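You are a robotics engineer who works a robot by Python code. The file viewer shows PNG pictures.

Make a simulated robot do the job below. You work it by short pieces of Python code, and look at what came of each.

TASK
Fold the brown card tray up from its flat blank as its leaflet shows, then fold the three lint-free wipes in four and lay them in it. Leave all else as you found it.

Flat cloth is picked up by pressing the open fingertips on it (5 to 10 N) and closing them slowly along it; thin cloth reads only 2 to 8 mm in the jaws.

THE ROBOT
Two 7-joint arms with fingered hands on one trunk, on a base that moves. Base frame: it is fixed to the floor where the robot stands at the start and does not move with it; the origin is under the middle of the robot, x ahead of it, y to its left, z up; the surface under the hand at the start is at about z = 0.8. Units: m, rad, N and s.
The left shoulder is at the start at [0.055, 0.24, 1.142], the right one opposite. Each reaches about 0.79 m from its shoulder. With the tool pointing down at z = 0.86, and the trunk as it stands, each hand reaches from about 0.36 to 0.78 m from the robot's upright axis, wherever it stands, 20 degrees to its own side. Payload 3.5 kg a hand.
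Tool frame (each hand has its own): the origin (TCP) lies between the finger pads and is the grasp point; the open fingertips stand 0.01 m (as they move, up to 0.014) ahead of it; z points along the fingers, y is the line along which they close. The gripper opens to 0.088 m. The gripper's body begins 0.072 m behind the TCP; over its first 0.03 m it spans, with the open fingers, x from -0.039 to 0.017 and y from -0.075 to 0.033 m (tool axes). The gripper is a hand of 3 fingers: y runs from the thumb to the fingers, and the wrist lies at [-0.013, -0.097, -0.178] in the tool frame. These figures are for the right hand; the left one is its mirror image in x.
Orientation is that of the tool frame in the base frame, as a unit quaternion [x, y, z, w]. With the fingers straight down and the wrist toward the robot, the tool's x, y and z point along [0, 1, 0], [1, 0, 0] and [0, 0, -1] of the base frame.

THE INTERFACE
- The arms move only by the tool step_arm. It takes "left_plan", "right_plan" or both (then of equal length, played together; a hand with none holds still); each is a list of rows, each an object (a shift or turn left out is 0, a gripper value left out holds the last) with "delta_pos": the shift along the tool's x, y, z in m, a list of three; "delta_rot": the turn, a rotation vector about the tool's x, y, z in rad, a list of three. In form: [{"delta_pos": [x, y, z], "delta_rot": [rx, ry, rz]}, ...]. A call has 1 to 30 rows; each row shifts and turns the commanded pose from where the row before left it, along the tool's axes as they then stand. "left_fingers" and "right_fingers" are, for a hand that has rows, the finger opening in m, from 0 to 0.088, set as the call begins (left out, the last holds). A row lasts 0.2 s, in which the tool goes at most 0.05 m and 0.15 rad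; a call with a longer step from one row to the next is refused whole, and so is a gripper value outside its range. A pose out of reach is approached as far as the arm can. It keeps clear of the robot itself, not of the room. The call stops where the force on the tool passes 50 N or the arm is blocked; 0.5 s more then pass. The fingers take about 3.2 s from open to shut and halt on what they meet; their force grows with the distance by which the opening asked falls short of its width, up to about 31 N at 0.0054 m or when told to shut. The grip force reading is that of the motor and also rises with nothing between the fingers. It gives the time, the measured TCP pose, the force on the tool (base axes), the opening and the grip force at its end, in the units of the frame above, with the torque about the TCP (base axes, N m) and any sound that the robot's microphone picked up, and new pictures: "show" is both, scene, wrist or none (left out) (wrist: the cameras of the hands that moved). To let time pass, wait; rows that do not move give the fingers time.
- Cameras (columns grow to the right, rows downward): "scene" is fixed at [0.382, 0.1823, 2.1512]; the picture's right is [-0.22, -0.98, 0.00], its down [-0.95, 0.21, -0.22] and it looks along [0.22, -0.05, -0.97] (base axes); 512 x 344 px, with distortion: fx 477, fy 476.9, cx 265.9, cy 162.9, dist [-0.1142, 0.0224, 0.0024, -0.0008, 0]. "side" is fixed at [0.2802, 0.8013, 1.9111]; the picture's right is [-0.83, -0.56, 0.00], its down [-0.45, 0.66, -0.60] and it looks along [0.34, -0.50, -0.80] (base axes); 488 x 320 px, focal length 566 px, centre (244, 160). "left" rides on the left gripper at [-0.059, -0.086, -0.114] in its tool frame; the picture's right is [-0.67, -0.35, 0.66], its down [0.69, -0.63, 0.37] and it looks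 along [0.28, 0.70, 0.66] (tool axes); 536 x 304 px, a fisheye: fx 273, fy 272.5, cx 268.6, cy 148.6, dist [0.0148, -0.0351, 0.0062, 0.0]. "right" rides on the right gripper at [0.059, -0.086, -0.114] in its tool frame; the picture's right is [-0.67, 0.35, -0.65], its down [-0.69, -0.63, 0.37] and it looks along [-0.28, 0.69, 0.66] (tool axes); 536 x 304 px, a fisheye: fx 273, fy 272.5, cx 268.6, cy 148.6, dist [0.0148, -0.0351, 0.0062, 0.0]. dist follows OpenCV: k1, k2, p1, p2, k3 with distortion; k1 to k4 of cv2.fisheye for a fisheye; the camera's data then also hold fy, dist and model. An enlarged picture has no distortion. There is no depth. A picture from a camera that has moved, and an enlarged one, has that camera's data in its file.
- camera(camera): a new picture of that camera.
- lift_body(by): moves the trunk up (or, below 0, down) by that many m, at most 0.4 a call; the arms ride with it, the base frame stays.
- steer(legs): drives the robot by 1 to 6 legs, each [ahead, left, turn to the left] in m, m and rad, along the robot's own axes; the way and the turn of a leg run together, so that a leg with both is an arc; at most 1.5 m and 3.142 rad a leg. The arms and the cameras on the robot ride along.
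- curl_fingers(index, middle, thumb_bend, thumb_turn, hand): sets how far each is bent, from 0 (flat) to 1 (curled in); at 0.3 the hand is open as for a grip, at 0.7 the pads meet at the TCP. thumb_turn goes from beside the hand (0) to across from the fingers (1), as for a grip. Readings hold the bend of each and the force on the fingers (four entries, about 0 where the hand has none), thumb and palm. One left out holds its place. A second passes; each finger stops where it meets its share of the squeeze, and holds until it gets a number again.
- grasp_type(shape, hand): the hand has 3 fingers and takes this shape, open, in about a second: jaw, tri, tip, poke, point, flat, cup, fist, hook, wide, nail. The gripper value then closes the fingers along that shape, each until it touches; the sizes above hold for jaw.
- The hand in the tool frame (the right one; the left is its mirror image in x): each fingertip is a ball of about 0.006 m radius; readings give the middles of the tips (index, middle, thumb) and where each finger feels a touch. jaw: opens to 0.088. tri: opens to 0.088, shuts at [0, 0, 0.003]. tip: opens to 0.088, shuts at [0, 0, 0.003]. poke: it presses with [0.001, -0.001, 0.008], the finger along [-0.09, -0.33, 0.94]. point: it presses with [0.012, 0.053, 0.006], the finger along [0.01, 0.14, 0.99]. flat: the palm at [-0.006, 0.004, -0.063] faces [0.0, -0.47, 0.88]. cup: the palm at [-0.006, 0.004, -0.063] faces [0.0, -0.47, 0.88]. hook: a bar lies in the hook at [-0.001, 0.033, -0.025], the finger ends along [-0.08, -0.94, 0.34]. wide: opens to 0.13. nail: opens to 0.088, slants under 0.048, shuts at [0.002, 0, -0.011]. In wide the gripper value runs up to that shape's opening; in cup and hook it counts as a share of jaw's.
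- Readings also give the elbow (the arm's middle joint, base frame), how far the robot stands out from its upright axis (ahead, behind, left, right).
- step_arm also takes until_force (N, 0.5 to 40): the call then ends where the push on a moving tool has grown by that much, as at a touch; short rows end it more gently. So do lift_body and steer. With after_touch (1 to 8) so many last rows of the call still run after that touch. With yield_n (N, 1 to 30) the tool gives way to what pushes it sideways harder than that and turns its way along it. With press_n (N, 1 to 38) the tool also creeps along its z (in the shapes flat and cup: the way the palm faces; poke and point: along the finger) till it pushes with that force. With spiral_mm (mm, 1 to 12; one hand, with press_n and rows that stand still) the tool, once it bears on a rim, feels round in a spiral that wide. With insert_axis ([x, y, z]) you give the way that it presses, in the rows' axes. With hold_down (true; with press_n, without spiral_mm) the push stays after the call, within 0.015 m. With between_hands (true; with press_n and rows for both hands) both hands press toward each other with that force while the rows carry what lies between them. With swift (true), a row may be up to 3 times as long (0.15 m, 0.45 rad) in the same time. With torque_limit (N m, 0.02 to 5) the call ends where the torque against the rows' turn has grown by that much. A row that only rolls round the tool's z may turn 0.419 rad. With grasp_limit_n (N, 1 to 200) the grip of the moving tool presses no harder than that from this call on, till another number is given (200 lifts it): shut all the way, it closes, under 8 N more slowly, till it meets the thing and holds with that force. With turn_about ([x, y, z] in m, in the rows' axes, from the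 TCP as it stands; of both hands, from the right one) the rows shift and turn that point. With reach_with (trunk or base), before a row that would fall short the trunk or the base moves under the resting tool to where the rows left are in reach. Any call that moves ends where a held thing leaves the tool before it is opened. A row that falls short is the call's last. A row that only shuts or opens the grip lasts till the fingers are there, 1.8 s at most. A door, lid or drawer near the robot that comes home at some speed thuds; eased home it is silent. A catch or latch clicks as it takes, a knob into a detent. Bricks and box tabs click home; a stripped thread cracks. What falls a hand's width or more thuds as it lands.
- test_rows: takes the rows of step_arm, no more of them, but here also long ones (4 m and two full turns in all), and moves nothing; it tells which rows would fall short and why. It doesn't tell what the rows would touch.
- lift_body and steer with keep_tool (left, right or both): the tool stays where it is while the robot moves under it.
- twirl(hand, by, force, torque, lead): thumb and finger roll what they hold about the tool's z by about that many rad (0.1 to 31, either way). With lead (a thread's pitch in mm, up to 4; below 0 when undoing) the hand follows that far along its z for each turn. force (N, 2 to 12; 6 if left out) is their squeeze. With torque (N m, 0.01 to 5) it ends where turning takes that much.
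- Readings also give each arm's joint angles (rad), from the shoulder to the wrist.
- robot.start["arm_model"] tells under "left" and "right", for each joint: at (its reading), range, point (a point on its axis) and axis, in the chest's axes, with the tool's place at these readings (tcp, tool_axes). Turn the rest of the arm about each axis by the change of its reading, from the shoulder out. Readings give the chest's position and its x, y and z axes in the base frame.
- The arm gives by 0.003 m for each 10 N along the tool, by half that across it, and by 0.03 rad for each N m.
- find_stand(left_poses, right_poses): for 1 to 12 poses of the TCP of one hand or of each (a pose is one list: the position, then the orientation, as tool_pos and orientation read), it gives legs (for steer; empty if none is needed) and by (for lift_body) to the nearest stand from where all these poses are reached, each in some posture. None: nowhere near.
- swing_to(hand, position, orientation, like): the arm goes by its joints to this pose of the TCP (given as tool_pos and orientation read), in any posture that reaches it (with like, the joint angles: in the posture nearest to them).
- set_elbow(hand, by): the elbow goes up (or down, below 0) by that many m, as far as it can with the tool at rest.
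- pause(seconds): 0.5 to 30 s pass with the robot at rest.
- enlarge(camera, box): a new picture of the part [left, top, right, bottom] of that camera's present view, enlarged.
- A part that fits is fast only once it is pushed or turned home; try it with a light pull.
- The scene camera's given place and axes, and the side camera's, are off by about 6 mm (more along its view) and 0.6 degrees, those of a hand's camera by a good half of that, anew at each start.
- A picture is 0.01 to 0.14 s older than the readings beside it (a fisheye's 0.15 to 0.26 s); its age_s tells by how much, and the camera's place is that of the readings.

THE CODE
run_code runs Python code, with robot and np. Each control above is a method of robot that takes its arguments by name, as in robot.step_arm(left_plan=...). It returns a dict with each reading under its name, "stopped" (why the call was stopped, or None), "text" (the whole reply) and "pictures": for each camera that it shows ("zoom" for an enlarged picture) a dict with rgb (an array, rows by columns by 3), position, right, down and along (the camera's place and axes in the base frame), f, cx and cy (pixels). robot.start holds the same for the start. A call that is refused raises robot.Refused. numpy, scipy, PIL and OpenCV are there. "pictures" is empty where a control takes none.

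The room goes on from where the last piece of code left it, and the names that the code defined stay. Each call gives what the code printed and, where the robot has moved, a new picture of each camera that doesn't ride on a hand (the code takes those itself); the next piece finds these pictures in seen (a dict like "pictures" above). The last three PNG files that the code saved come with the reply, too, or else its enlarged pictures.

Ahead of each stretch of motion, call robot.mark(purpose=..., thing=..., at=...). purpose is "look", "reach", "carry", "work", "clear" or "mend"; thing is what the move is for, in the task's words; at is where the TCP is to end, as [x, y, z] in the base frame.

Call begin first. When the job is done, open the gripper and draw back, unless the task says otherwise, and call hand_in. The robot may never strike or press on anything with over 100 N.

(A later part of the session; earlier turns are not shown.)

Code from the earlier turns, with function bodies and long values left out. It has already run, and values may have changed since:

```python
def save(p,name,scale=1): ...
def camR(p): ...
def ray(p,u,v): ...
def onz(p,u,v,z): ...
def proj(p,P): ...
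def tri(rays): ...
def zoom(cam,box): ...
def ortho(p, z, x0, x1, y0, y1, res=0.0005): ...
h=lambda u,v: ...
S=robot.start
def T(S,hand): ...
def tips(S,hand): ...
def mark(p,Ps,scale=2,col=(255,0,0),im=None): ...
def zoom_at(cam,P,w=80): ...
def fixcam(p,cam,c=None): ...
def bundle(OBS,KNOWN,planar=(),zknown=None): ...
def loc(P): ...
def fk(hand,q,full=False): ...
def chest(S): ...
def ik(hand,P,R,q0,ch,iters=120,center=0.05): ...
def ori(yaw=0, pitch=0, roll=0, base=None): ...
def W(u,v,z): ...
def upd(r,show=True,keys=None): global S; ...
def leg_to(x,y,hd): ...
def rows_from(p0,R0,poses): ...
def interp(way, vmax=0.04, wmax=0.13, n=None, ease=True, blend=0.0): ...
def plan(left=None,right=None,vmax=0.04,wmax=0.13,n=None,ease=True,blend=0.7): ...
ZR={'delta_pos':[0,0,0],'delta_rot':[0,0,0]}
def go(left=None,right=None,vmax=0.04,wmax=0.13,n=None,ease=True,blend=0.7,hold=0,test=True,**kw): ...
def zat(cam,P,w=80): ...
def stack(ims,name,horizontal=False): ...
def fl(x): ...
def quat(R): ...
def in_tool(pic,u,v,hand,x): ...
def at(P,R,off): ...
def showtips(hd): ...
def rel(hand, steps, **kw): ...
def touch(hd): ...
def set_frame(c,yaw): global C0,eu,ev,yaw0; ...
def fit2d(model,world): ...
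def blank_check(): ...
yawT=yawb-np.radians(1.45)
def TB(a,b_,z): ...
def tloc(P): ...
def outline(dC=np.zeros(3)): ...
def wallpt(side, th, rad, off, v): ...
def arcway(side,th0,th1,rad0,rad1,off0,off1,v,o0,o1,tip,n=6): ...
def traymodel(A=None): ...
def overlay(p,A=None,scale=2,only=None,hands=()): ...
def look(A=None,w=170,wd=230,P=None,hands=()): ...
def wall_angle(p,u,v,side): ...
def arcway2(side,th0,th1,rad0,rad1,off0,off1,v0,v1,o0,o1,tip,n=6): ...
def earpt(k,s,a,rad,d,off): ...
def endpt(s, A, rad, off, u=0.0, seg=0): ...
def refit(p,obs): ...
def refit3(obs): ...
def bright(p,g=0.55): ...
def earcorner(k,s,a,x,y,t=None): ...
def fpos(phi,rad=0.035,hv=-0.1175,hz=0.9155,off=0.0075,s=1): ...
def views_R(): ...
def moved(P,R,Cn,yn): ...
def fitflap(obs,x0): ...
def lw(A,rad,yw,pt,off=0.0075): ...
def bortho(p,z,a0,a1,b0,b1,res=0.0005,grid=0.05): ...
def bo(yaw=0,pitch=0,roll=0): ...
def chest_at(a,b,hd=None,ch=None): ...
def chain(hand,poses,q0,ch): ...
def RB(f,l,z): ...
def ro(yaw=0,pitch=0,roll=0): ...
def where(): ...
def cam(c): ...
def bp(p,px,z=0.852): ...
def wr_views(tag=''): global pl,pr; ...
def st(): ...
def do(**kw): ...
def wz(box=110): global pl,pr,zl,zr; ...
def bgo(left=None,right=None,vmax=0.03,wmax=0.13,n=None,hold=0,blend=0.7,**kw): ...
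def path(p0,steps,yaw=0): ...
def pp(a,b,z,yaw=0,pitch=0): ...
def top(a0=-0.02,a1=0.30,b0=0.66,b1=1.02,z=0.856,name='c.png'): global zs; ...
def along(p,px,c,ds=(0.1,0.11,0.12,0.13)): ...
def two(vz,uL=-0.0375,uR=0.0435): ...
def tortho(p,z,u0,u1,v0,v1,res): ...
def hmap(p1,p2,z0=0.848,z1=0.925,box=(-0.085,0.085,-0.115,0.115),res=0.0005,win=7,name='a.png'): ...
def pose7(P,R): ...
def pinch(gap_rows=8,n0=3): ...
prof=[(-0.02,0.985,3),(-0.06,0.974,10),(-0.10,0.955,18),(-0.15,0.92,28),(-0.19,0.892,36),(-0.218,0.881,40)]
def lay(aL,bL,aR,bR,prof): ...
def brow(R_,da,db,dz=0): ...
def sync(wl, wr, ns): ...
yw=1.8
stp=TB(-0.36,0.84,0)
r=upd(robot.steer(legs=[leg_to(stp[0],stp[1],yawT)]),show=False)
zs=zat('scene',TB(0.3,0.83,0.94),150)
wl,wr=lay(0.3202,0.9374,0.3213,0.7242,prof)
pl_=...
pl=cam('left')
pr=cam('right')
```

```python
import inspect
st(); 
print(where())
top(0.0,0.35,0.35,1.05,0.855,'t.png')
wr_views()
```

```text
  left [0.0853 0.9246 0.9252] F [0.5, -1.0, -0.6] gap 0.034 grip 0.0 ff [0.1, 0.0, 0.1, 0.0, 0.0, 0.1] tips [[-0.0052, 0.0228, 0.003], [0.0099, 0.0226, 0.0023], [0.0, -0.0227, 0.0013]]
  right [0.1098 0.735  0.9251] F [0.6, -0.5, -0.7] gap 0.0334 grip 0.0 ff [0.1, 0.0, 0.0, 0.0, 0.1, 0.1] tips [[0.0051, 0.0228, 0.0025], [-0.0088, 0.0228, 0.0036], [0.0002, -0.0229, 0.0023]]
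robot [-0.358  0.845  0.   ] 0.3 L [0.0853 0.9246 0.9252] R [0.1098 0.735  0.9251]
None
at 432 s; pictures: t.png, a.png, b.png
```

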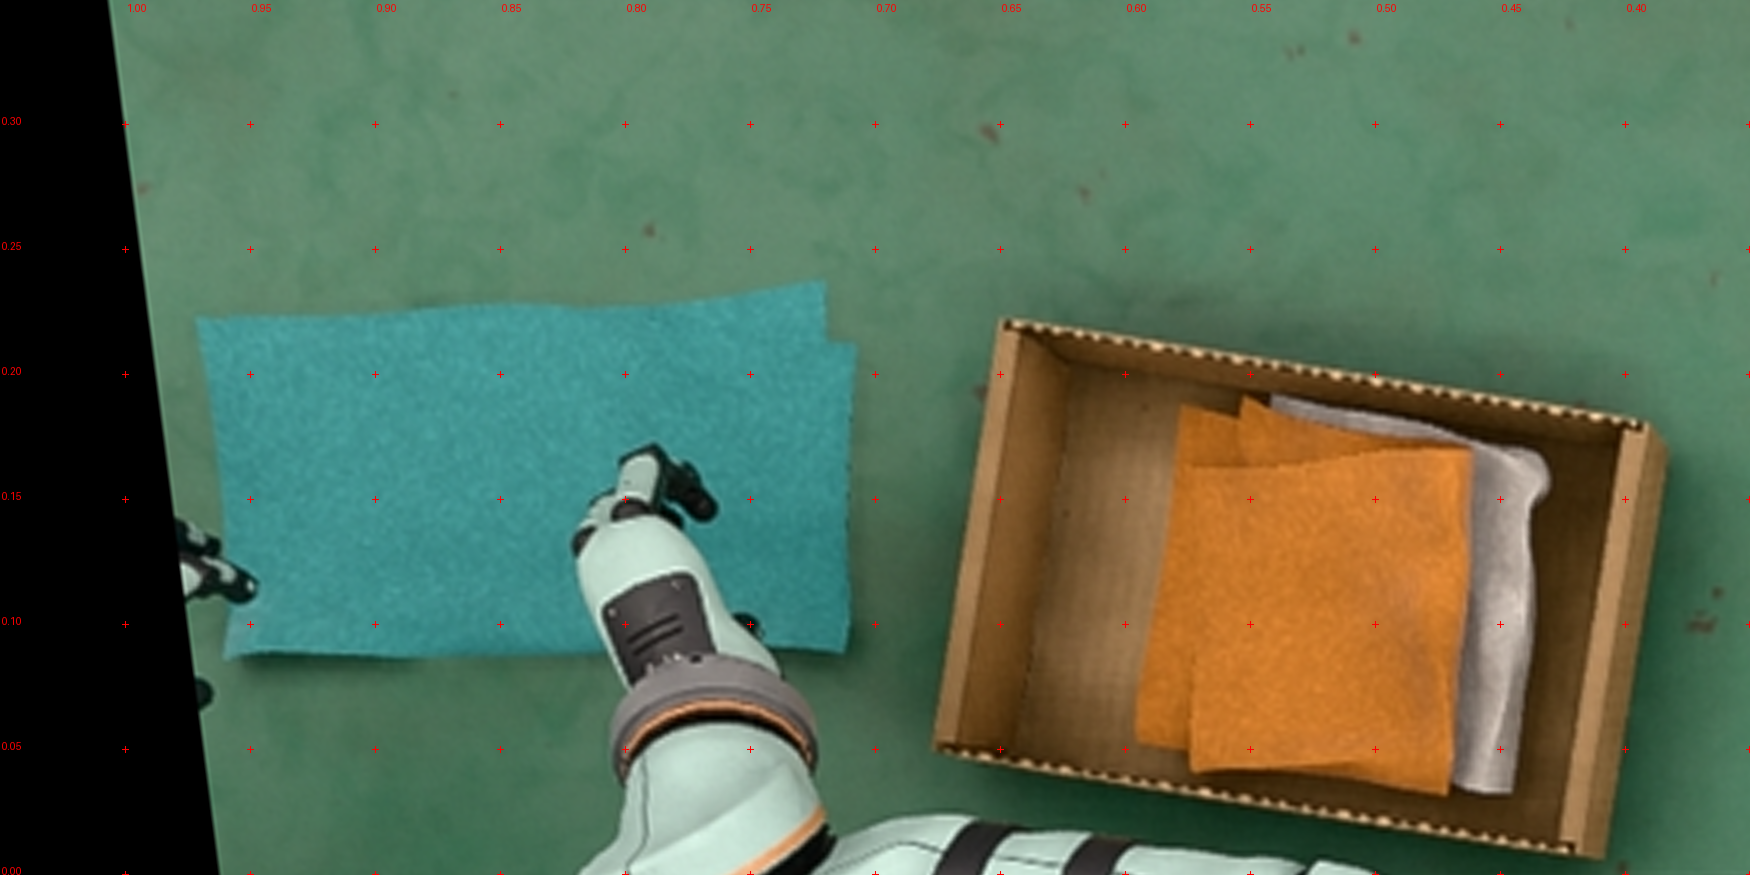

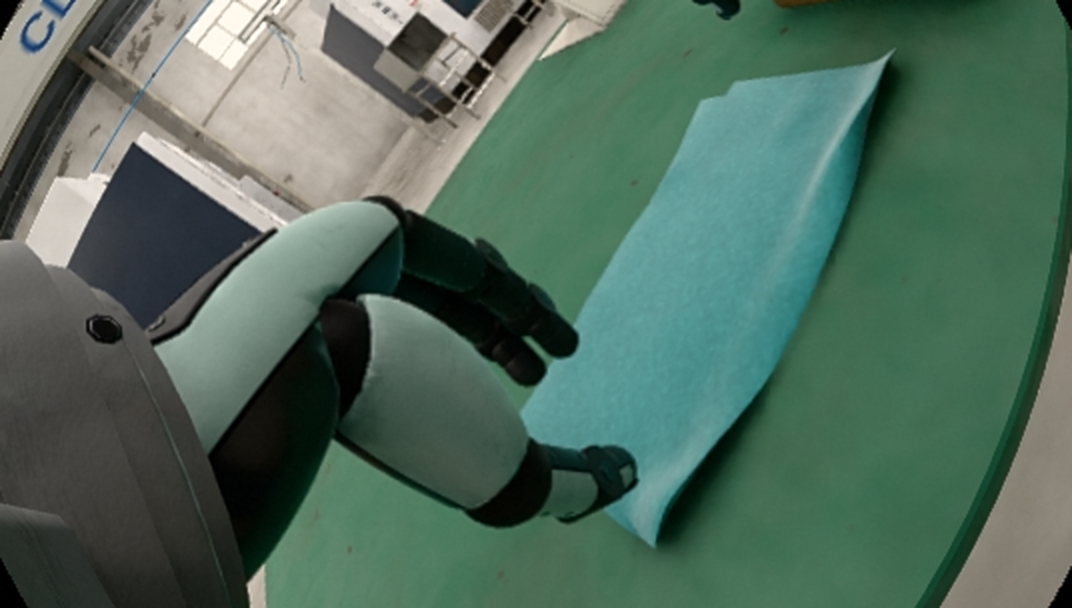

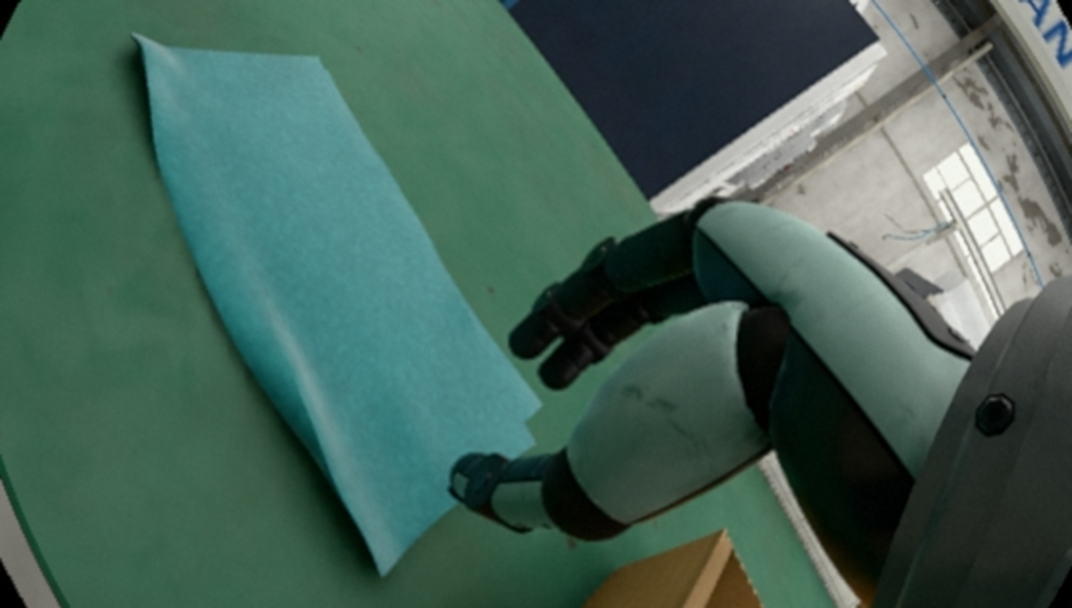

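```python
robot.mark(purpose='reach',thing='teal wipe, midline for the second fold',at=TB(0.15,0.842,0.8635).tolist())
wl=[pp(0.095,0.885,0.918,-72,5),pp(0.102,0.8405,0.890,-90,0),pp(0.102,0.8405,0.8635,-90,0)]
wr=[pp(0.178,0.780,0.918,72,5),pp(0.198,0.8435,0.890,90,0),pp(0.198,0.8435,0.8635,90,0)]
pln=sync(wl,wr,[7,4,3])
t=robot.test_rows(**pln)['text']; print(t[:300])
if t.startswith('every row'):
    do(**pln)
    wr_views(); top(0.0,0.35,0.55,1.05,0.855,'t.png')
```

```text
every row is in reach
left fingertips at the last pose, as now bent (base frame): [[0.649, 0.746, 0.861], [0.664, 0.742, 0.861], [0.663, 0.789, 0.862]]
right fingertips at the last pose, as now bent (base frame): [[0.752, 0.772, 0.861], [0.766, 0.769, 0.86], [0.748, 0.726, 0.861]]
t=435.9  []
  left [0.1029 0.8403 0.8638] F [-0.7, -2.0, -1.1] gap 0.034 grip 0.1 ff [0.1, 0.0, 0.1, 0.1, 0.0, 0.0] tips [[-0.0052, 0.0228, 0.003], [0.0099, 0.0226, 0.0023], [0.0, -0.0227, 0.0013]]
  right [0.1982 0.8436 0.8632] F [-0.5, -1.7, 0.1] gap 0.0334 grip 0.0 ff [0.0, 0.0, 0.0, 0.0, 0.0, 0.0] tips [[0.0051, 0.0228, 0.0025], [-0.0088, 0.0228, 0.0036], [0.0002, -0.0229, 0.0023]]
at 436 s; pictures: scene, side, a.png, b.png, t.png
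```

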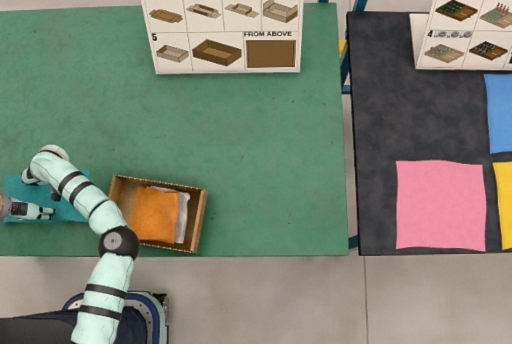

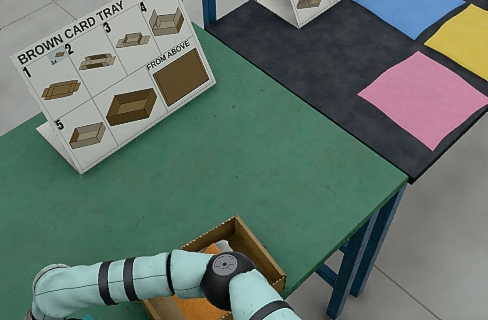

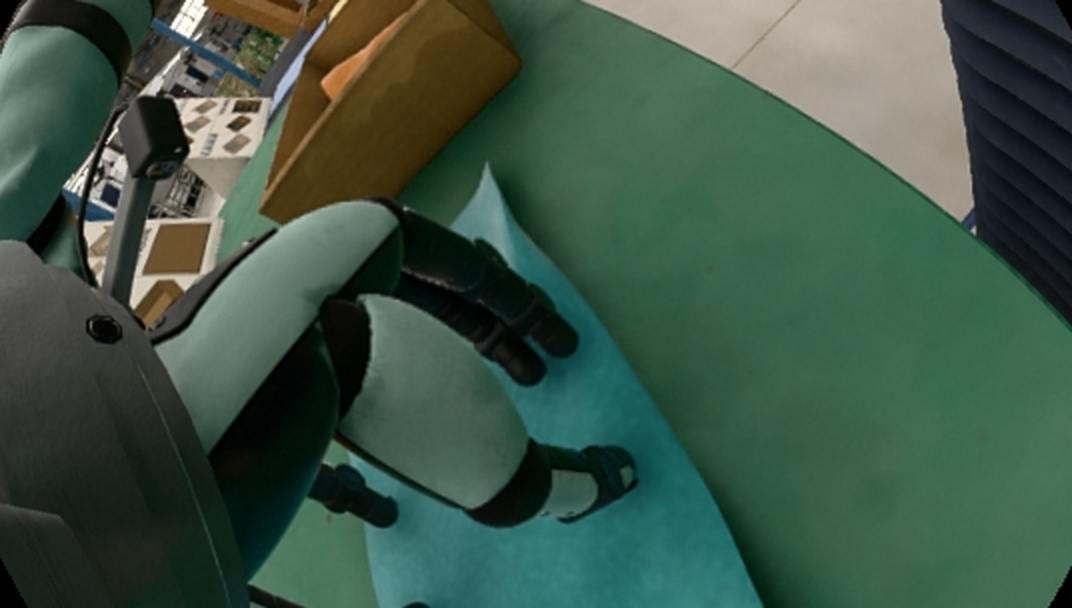

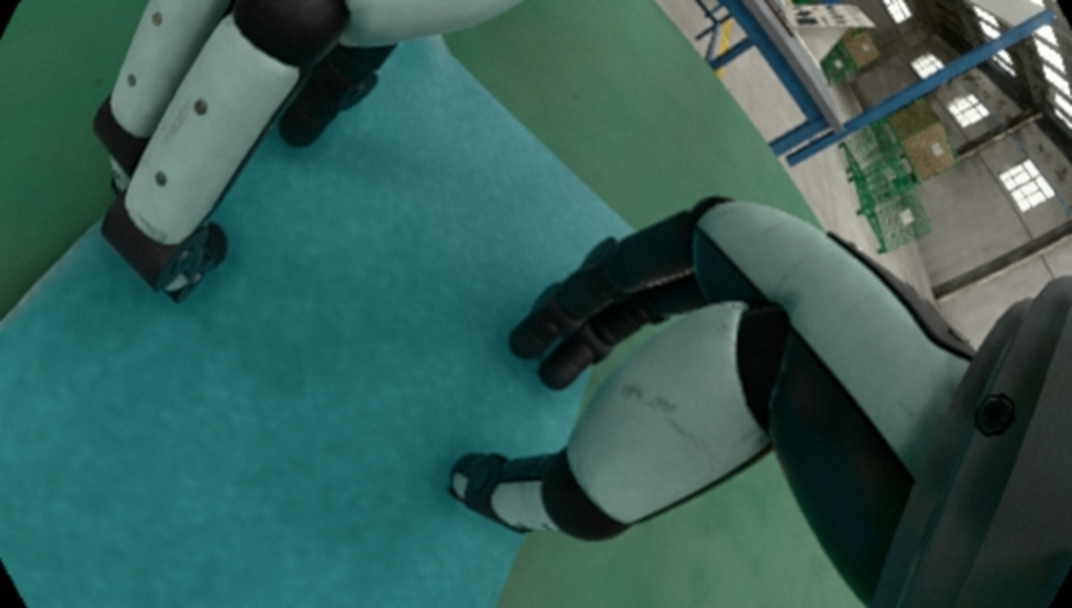

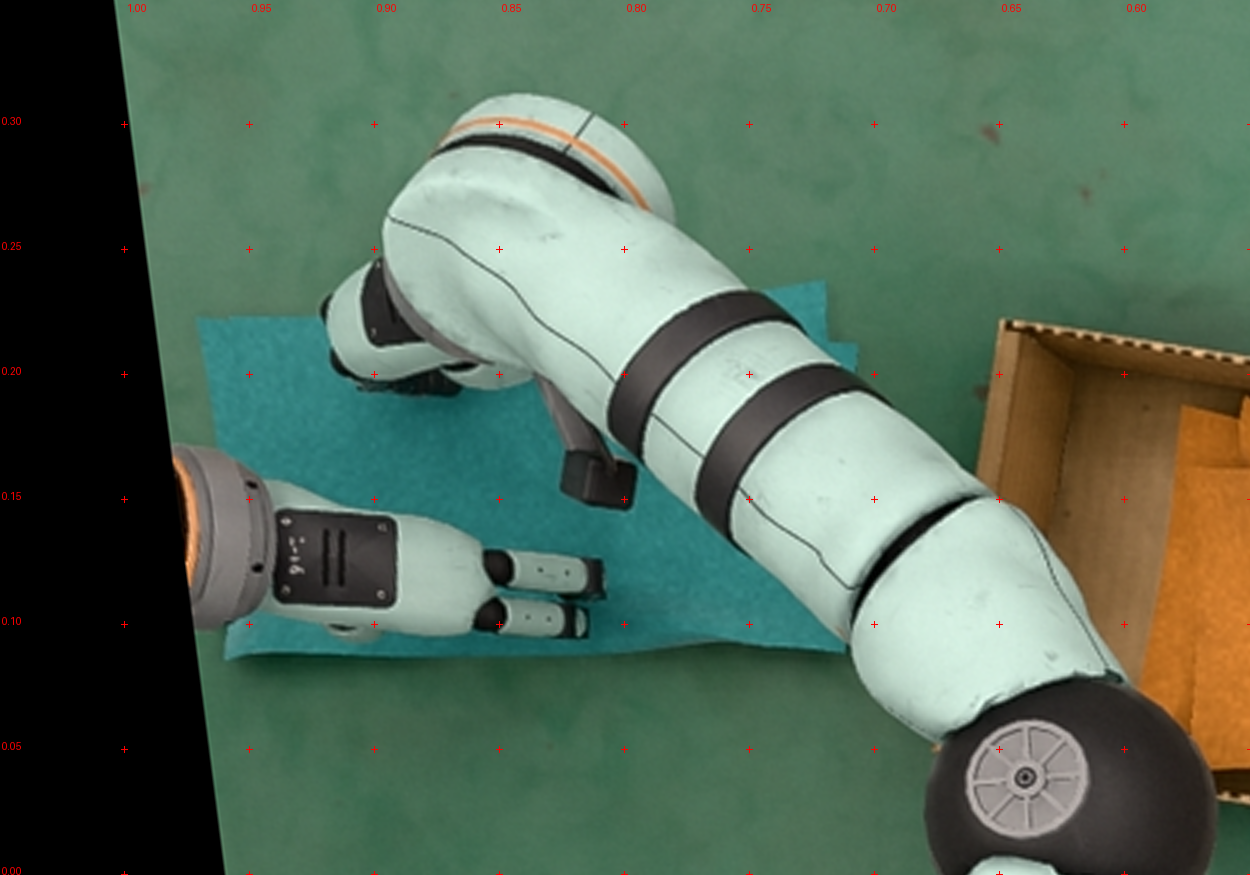

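```python
robot.mark(purpose='work',thing='teal wipe: pinch the midline for the second fold',at=TB(0.15,0.842,0.86).tolist())
pinch(7)
wr_views()
```

```text
t=437.0  []
  left [0.1032 0.8404 0.8605] F [-0.5, -1.4, 7.6] gap 0.0346 grip 0.1 ff [0.1, 0.0, 0.0, 0.0, 0.0, 0.0] tips [[-0.0052, 0.0228, 0.003], [0.0099, 0.0226, 0.0023], [0.0, -0.0235, 0.0022]]
  right [0.1979 0.844  0.8604] F [-0.8, -0.6, 6.0] gap 0.034 grip 0.1 ff [0.1, 0.1, 0.0, 0.1, 0.1, 0.1] tips [[0.0051, 0.0228, 0.0025], [-0.0092, 0.0226, 0.0031], [0.0002, -0.0229, 0.0023]]
t=440.6  []
  left [0.1036 0.8398 0.8614] F [0.7, -2.4, 5.8] gap 0.0017 grip 15.2 ff [0.0, 0.2, 0.0, 0.0, 0.0, 0.1] tips [[-0.0043, 0.0073, 0.0028], [0.0099, 0.0026, 0.0034], [0.0024, -0.0055, 0.0007]]
  right [0.1971 0.8442 0.8615] F [-3.6, 0.1, 6.0] gap 0.0 grip 14.8 ff [0.0, 0.1, 0.0, 0.0, 0.0, 0.0] tips [[0.0038, 0.002, 0.0025], [-0.0096, 0.0014, 0.004], [-0.0012, -0.0079, 0.0045]]
at 441 s; pictures: scene, side, a.png, b.png
```

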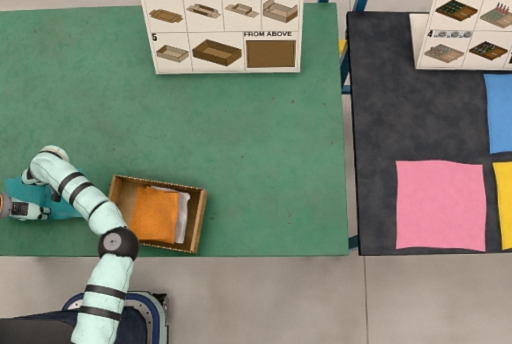

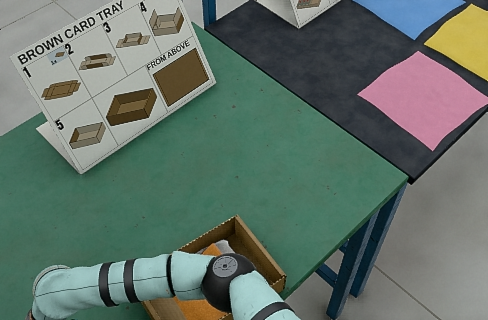

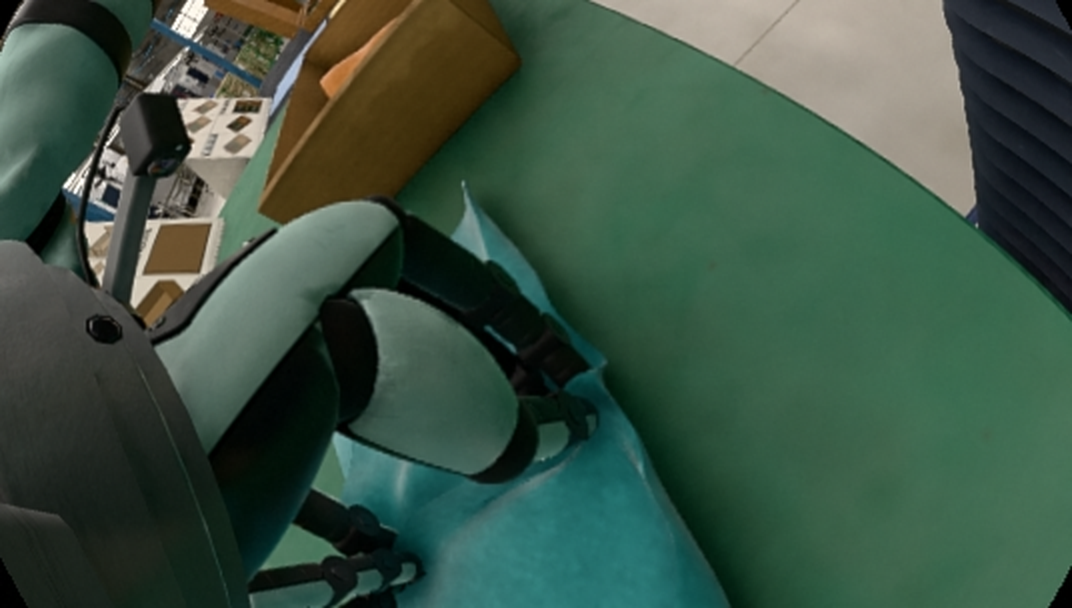

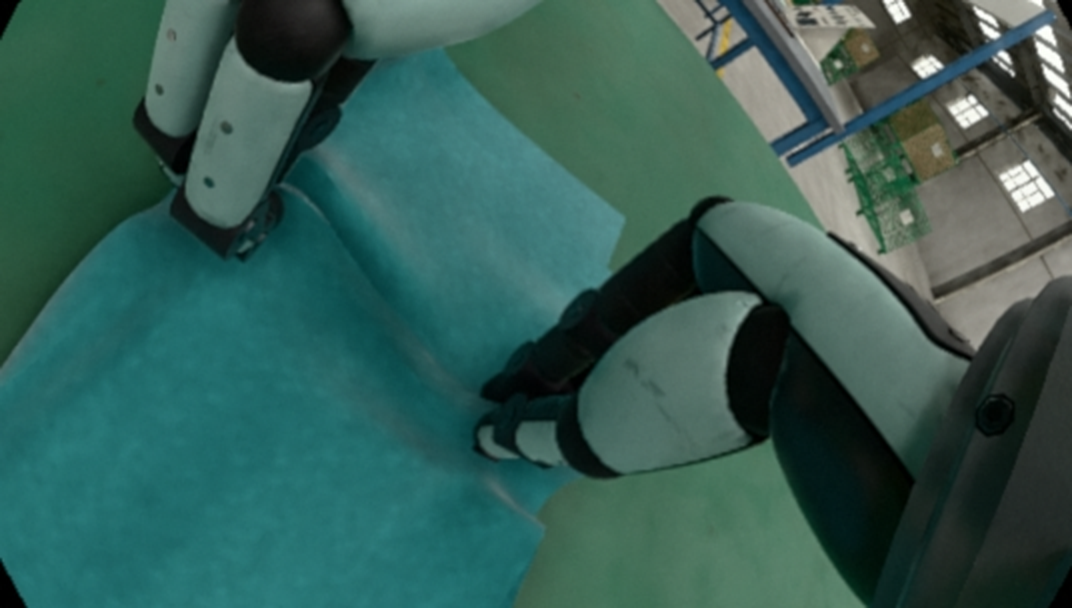

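```python
robot.mark(purpose='carry',thing='teal wipe, folded in four, to the tray',at=TB(0.15,0.842,1.005).tolist())
bgo(left=[pp(0.1025,0.8395,0.900,-90,0)],right=[pp(0.198,0.8445,0.900,90,0)],n=4)
wr_views()
```

```text
t=441.9  []
  left [0.1027 0.8394 0.8965] F [0.2, -0.3, -1.4] gap 0.0014 grip 15.6 ff [0.0, 0.0, 0.1, 0.0, 0.0, 0.0] tips [[-0.0043, 0.0073, 0.0028], [0.0095, 0.0028, 0.0035], [0.002, -0.0045, 0.0008]]
  right [0.1991 0.8434 0.8975] F [-1.8, 0.3, -2.6] gap 0.0 grip 15.2 ff [0.1, 0.0, 0.0, 0.0, 0.0, 0.1] tips [[0.0038, 0.002, 0.0025], [-0.0106, 0.0003, 0.0028], [-0.0012, -0.0079, 0.0045]]
at 442 s; pictures: scene, side, a.png, b.png
```

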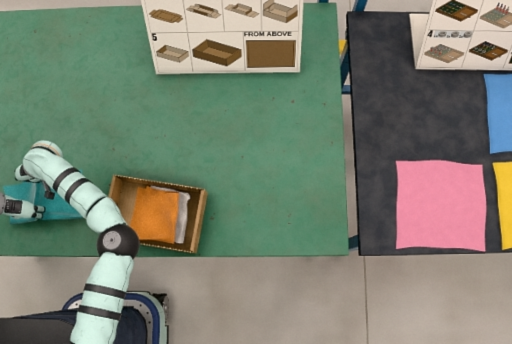

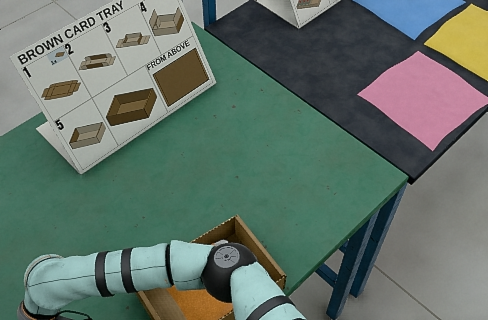

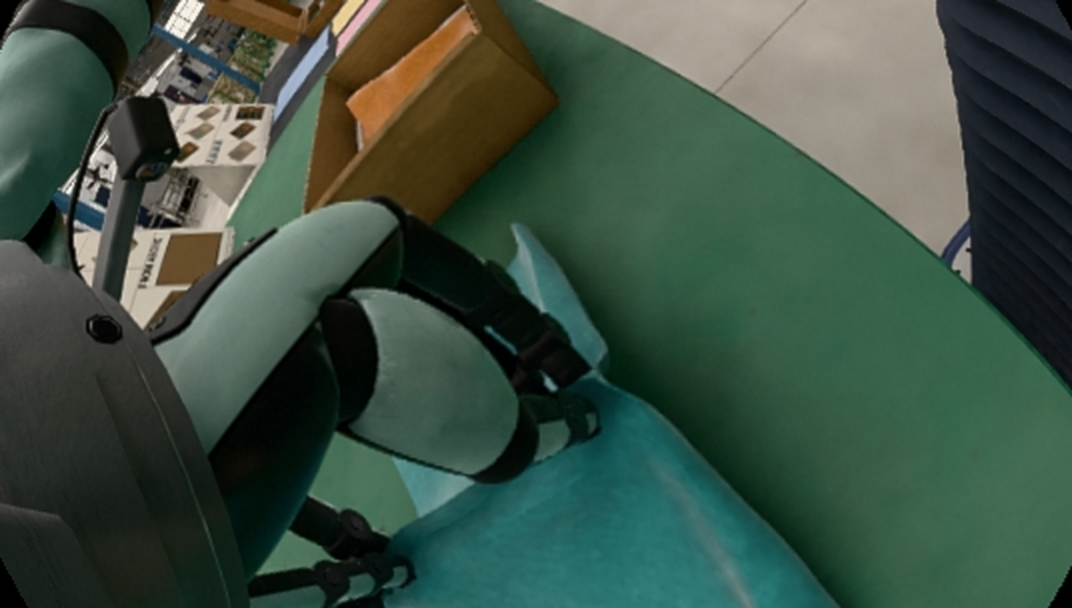

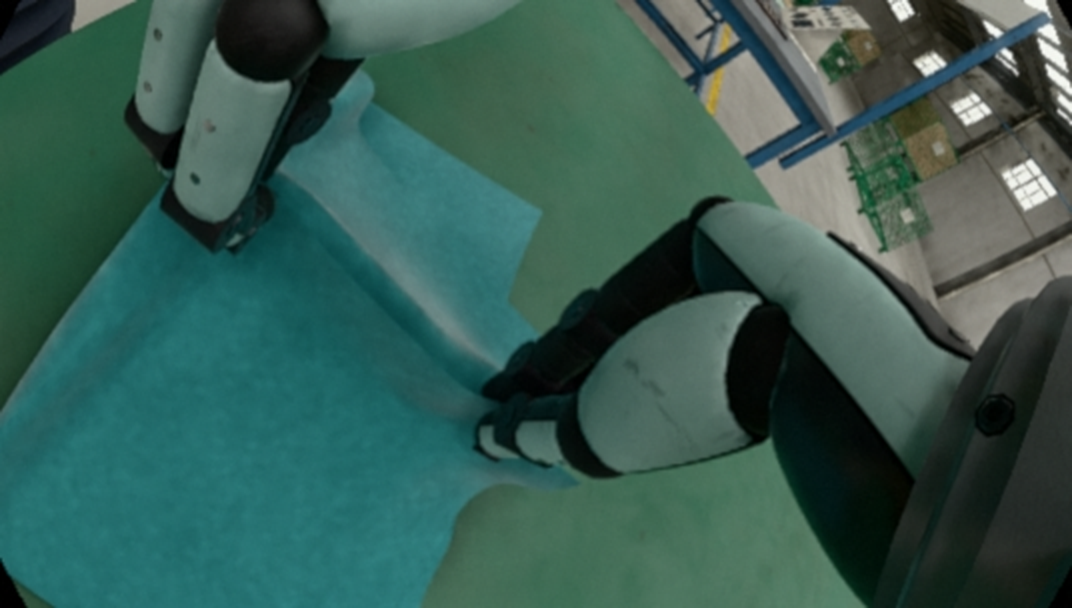

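```python
z1=zoom('right',[170,80,370,290]); z2=zoom('left',[130,200,290,304])
from PIL import Image
Image.fromarray(bright(z1['rgb']) if isinstance(bright(z1['rgb']),np.ndarray) else np.array(bright(z1['rgb']))).save('a.png') if False else None
def sv(p,name,g=0.7,k=2):
    im=(255*(p['rgb']/255.)**g).astype(np.uint8); I=Image.fromarray(im); I.resize((I.width*k,I.height*k),Image.LANCZOS).save(name)
sv(z1,'a.png'); sv(z2,'b.png')
top(0.0,0.35,0.65,1.02,0.855,'t.png')
```

```text
at 442 s; pictures: a.png, b.png, t.png
```

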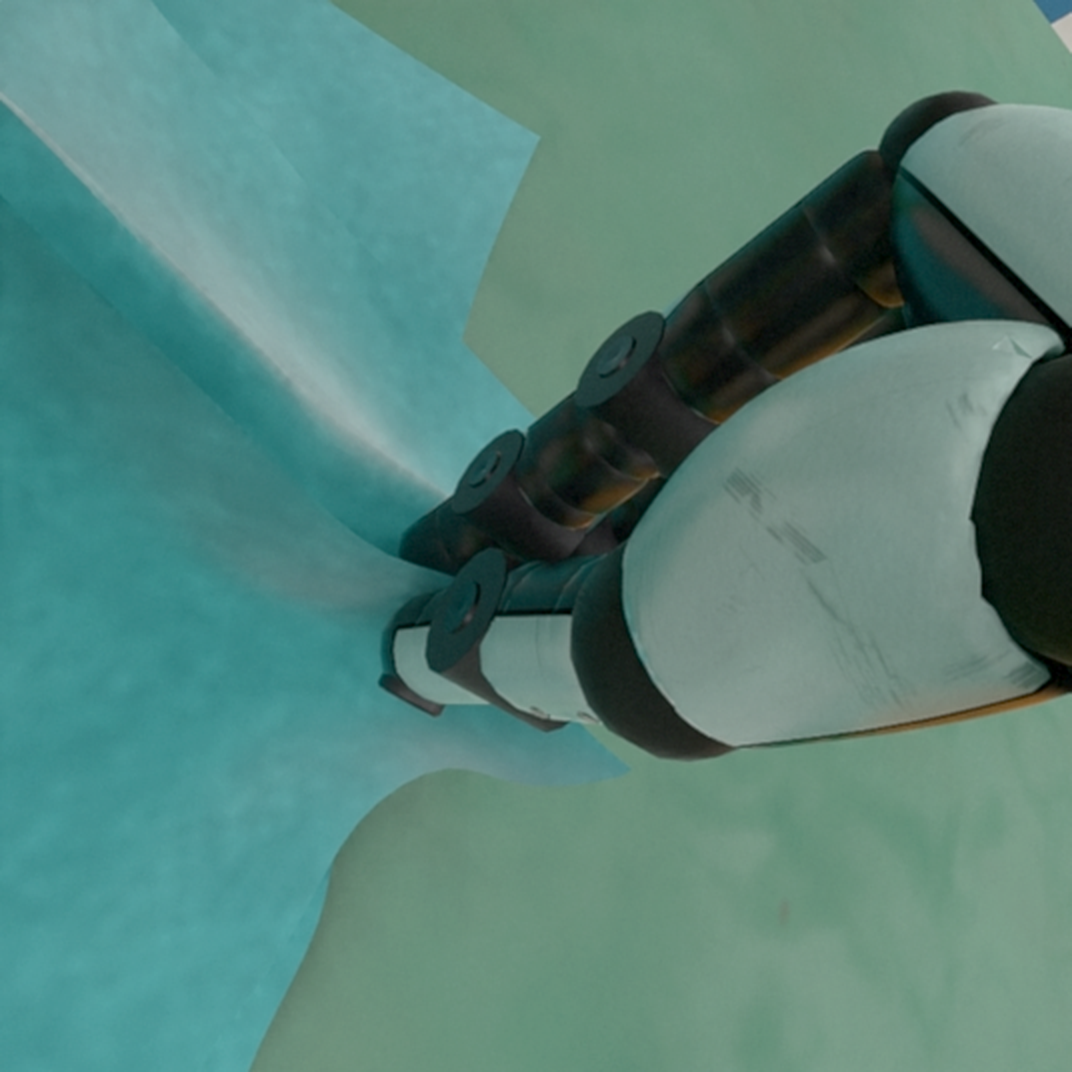

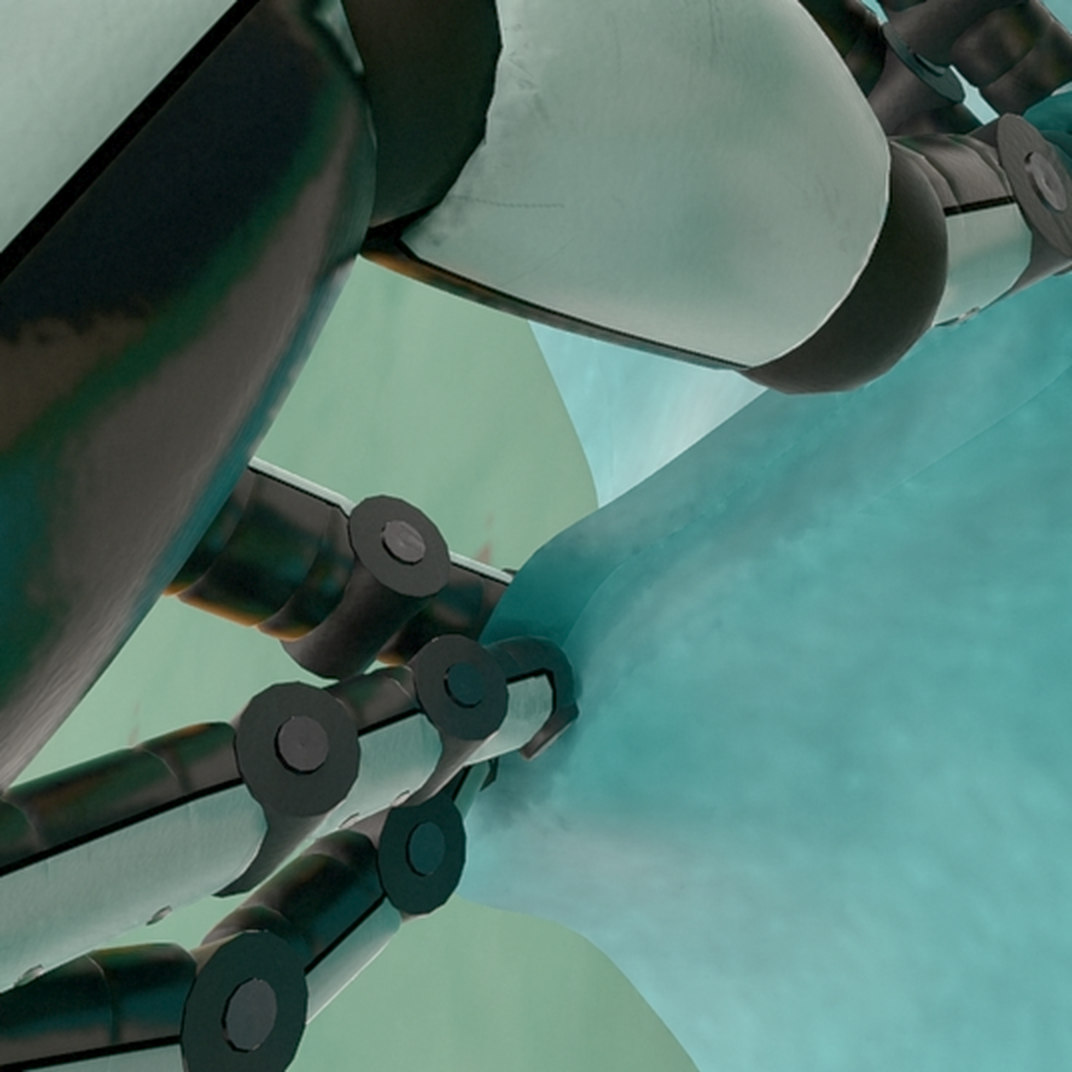

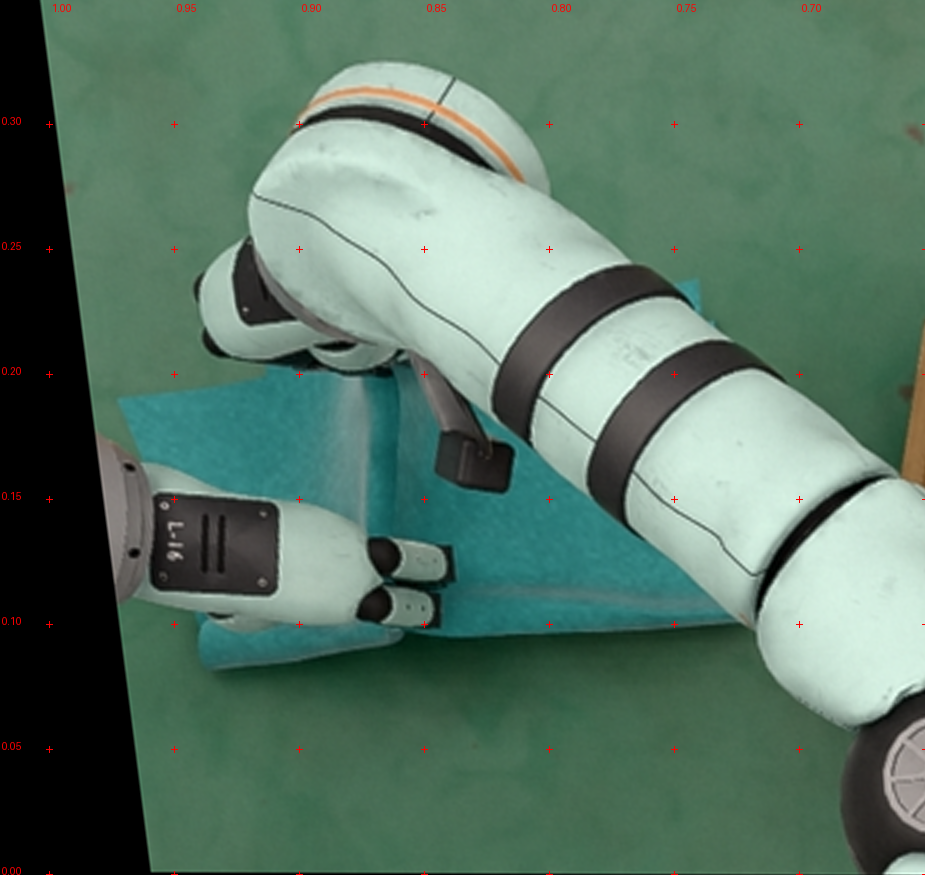

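```python
bgo(left=[pp(0.1025,0.8375,1.005,-90,0)],right=[pp(0.198,0.8465,1.005,90,0)],n=8)
wr_views(); top(0.0,0.35,0.60,1.02,0.855,'t.png')
```

```text
t=444.7  []
  left [0.1014 0.838  1.0044] F [0.2, -1.2, 0.4] gap 0.0014 grip 14.6 ff [0.0, 0.0, 0.0, 0.0, 0.1, 0.0] tips [[-0.0043, 0.0073, 0.0028], [0.0095, 0.0028, 0.0035], [0.002, -0.0045, 0.0008]]
  right [0.1977 0.8467 1.0057] F [-1.8, -0.5, -2.8] gap 0.0 grip 14.8 ff [0.0, 0.0, 0.0, 0.0, 0.1, 0.0] tips [[0.0038, 0.002, 0.0025], [-0.0106, 0.0003, 0.0028], [-0.0012, -0.0079, 0.0045]]
at 445 s; pictures: scene, side, a.png, b.png, t.png
```

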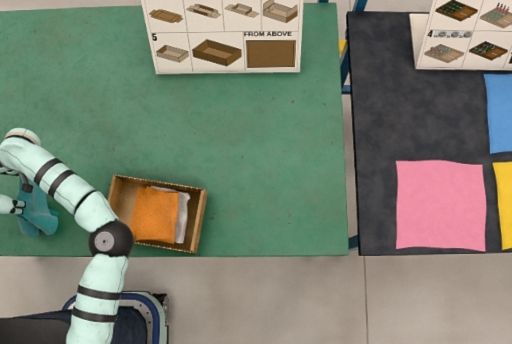

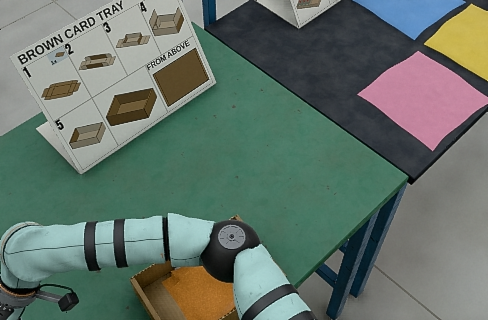

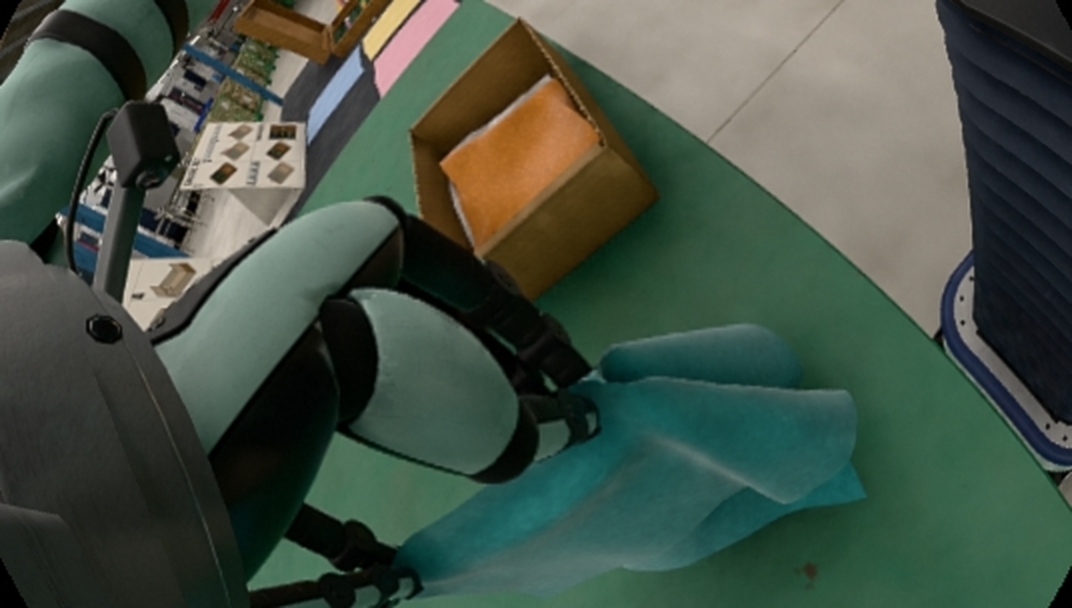

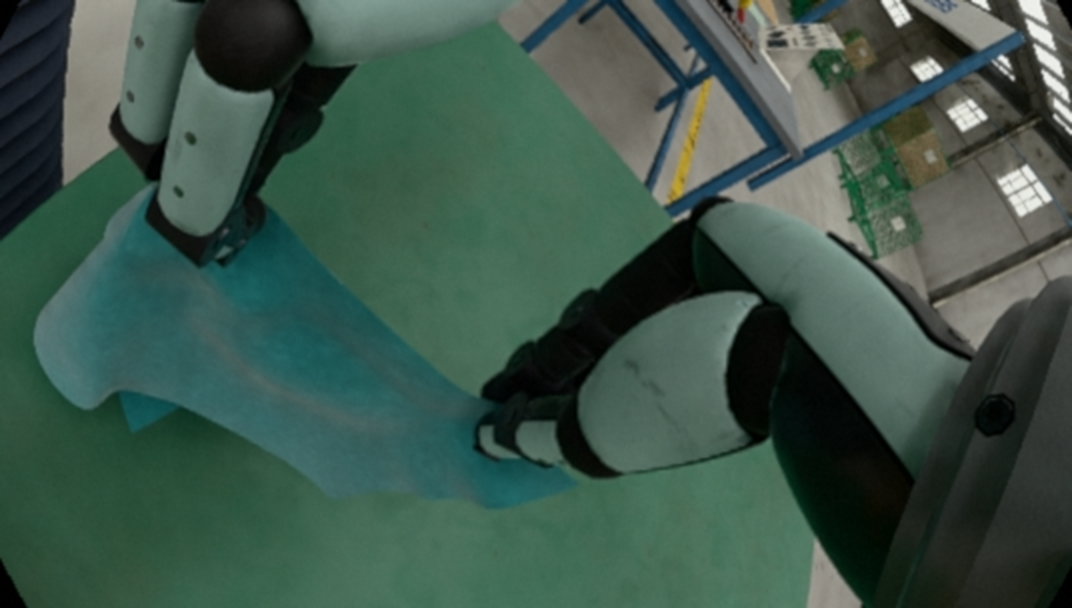

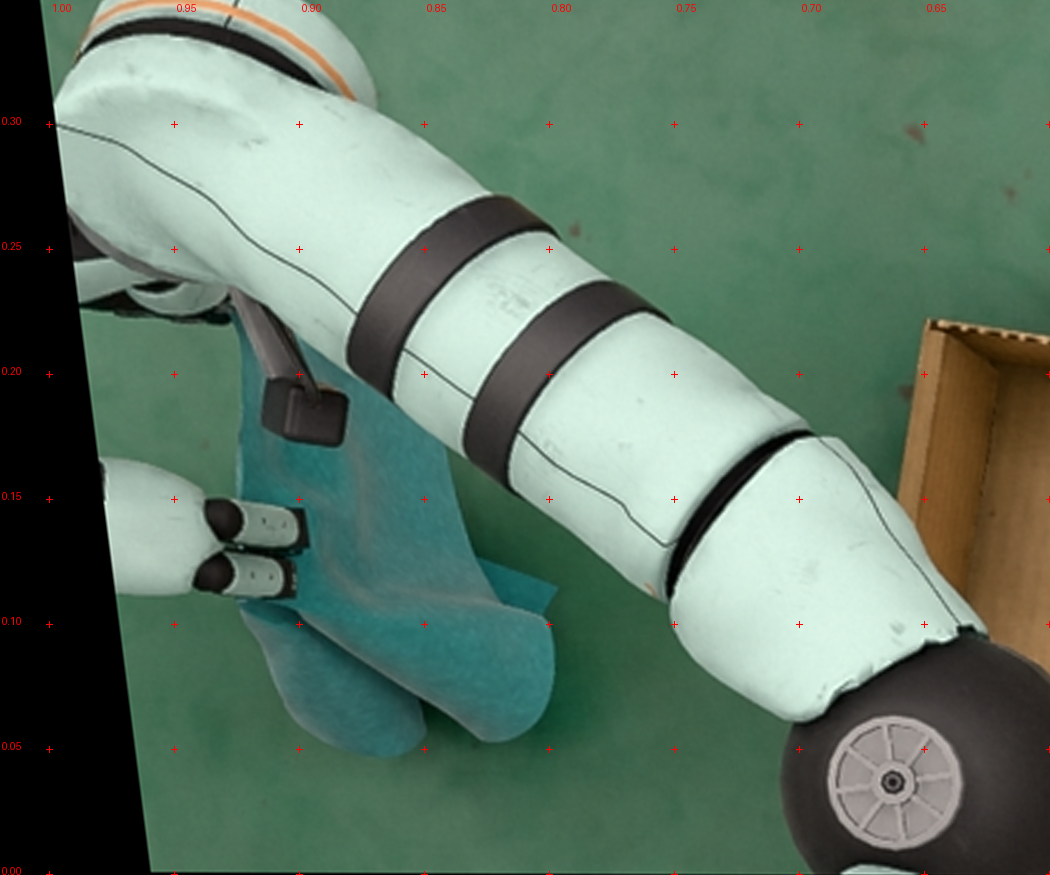

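```python
z1=zat('left',TB(0.12,0.845,0.91),260); z2=zat('right',TB(0.13,0.83,0.91),300); z3=zat('scene',TB(0.12,0.84,0.92),90)
sv(z1,'a.png'); sv(z2,'b.png'); sv(z3,'c.png')
print(S['left_joints'] if 'left_joints' in S else [k for k in S])
```

```text
['stopped', 'text', 'time', 'left_tool_pos', 'left_orientation', 'left_contact_force', 'left_ft_torque', 'left_finger_gap', 'left_finger_force', 'left_shape', 'left_bend', 'left_finger forces', 'left_fingertips', 'left_joint angles', 'left_elbow', 'right_tool_pos', 'right_orientation', 'right_contact_force', 'right_ft_torque', 'right_finger_gap', 'right_finger_force', 'right_shape', 'right_bend', 'right_finger forces', 'right_fingertips', 'right_joint angles', 'right_elbow', 'trunk travel left (down, up)', 'robot x, y, heading', 'stands out', 'chest position', 'chest axes', 'pictures', 'arm_model', "left joints allow a turn about the tool's z of", "right joints allow a turn about the tool's z of", 'left_mean force', 'right_mean force', 'right_still pressing with', 'right_touch', 'left_touch', 'left_still pressing with', 'stopped in row 2 (left hand)', 'stopped in row 6 (right hand)', 'stopped in row 3 (right hand)', 'heard', 'left hand out of reach, approached as far as the arm can']
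at 445 s; pictures: a.png, b.png, c.png
```

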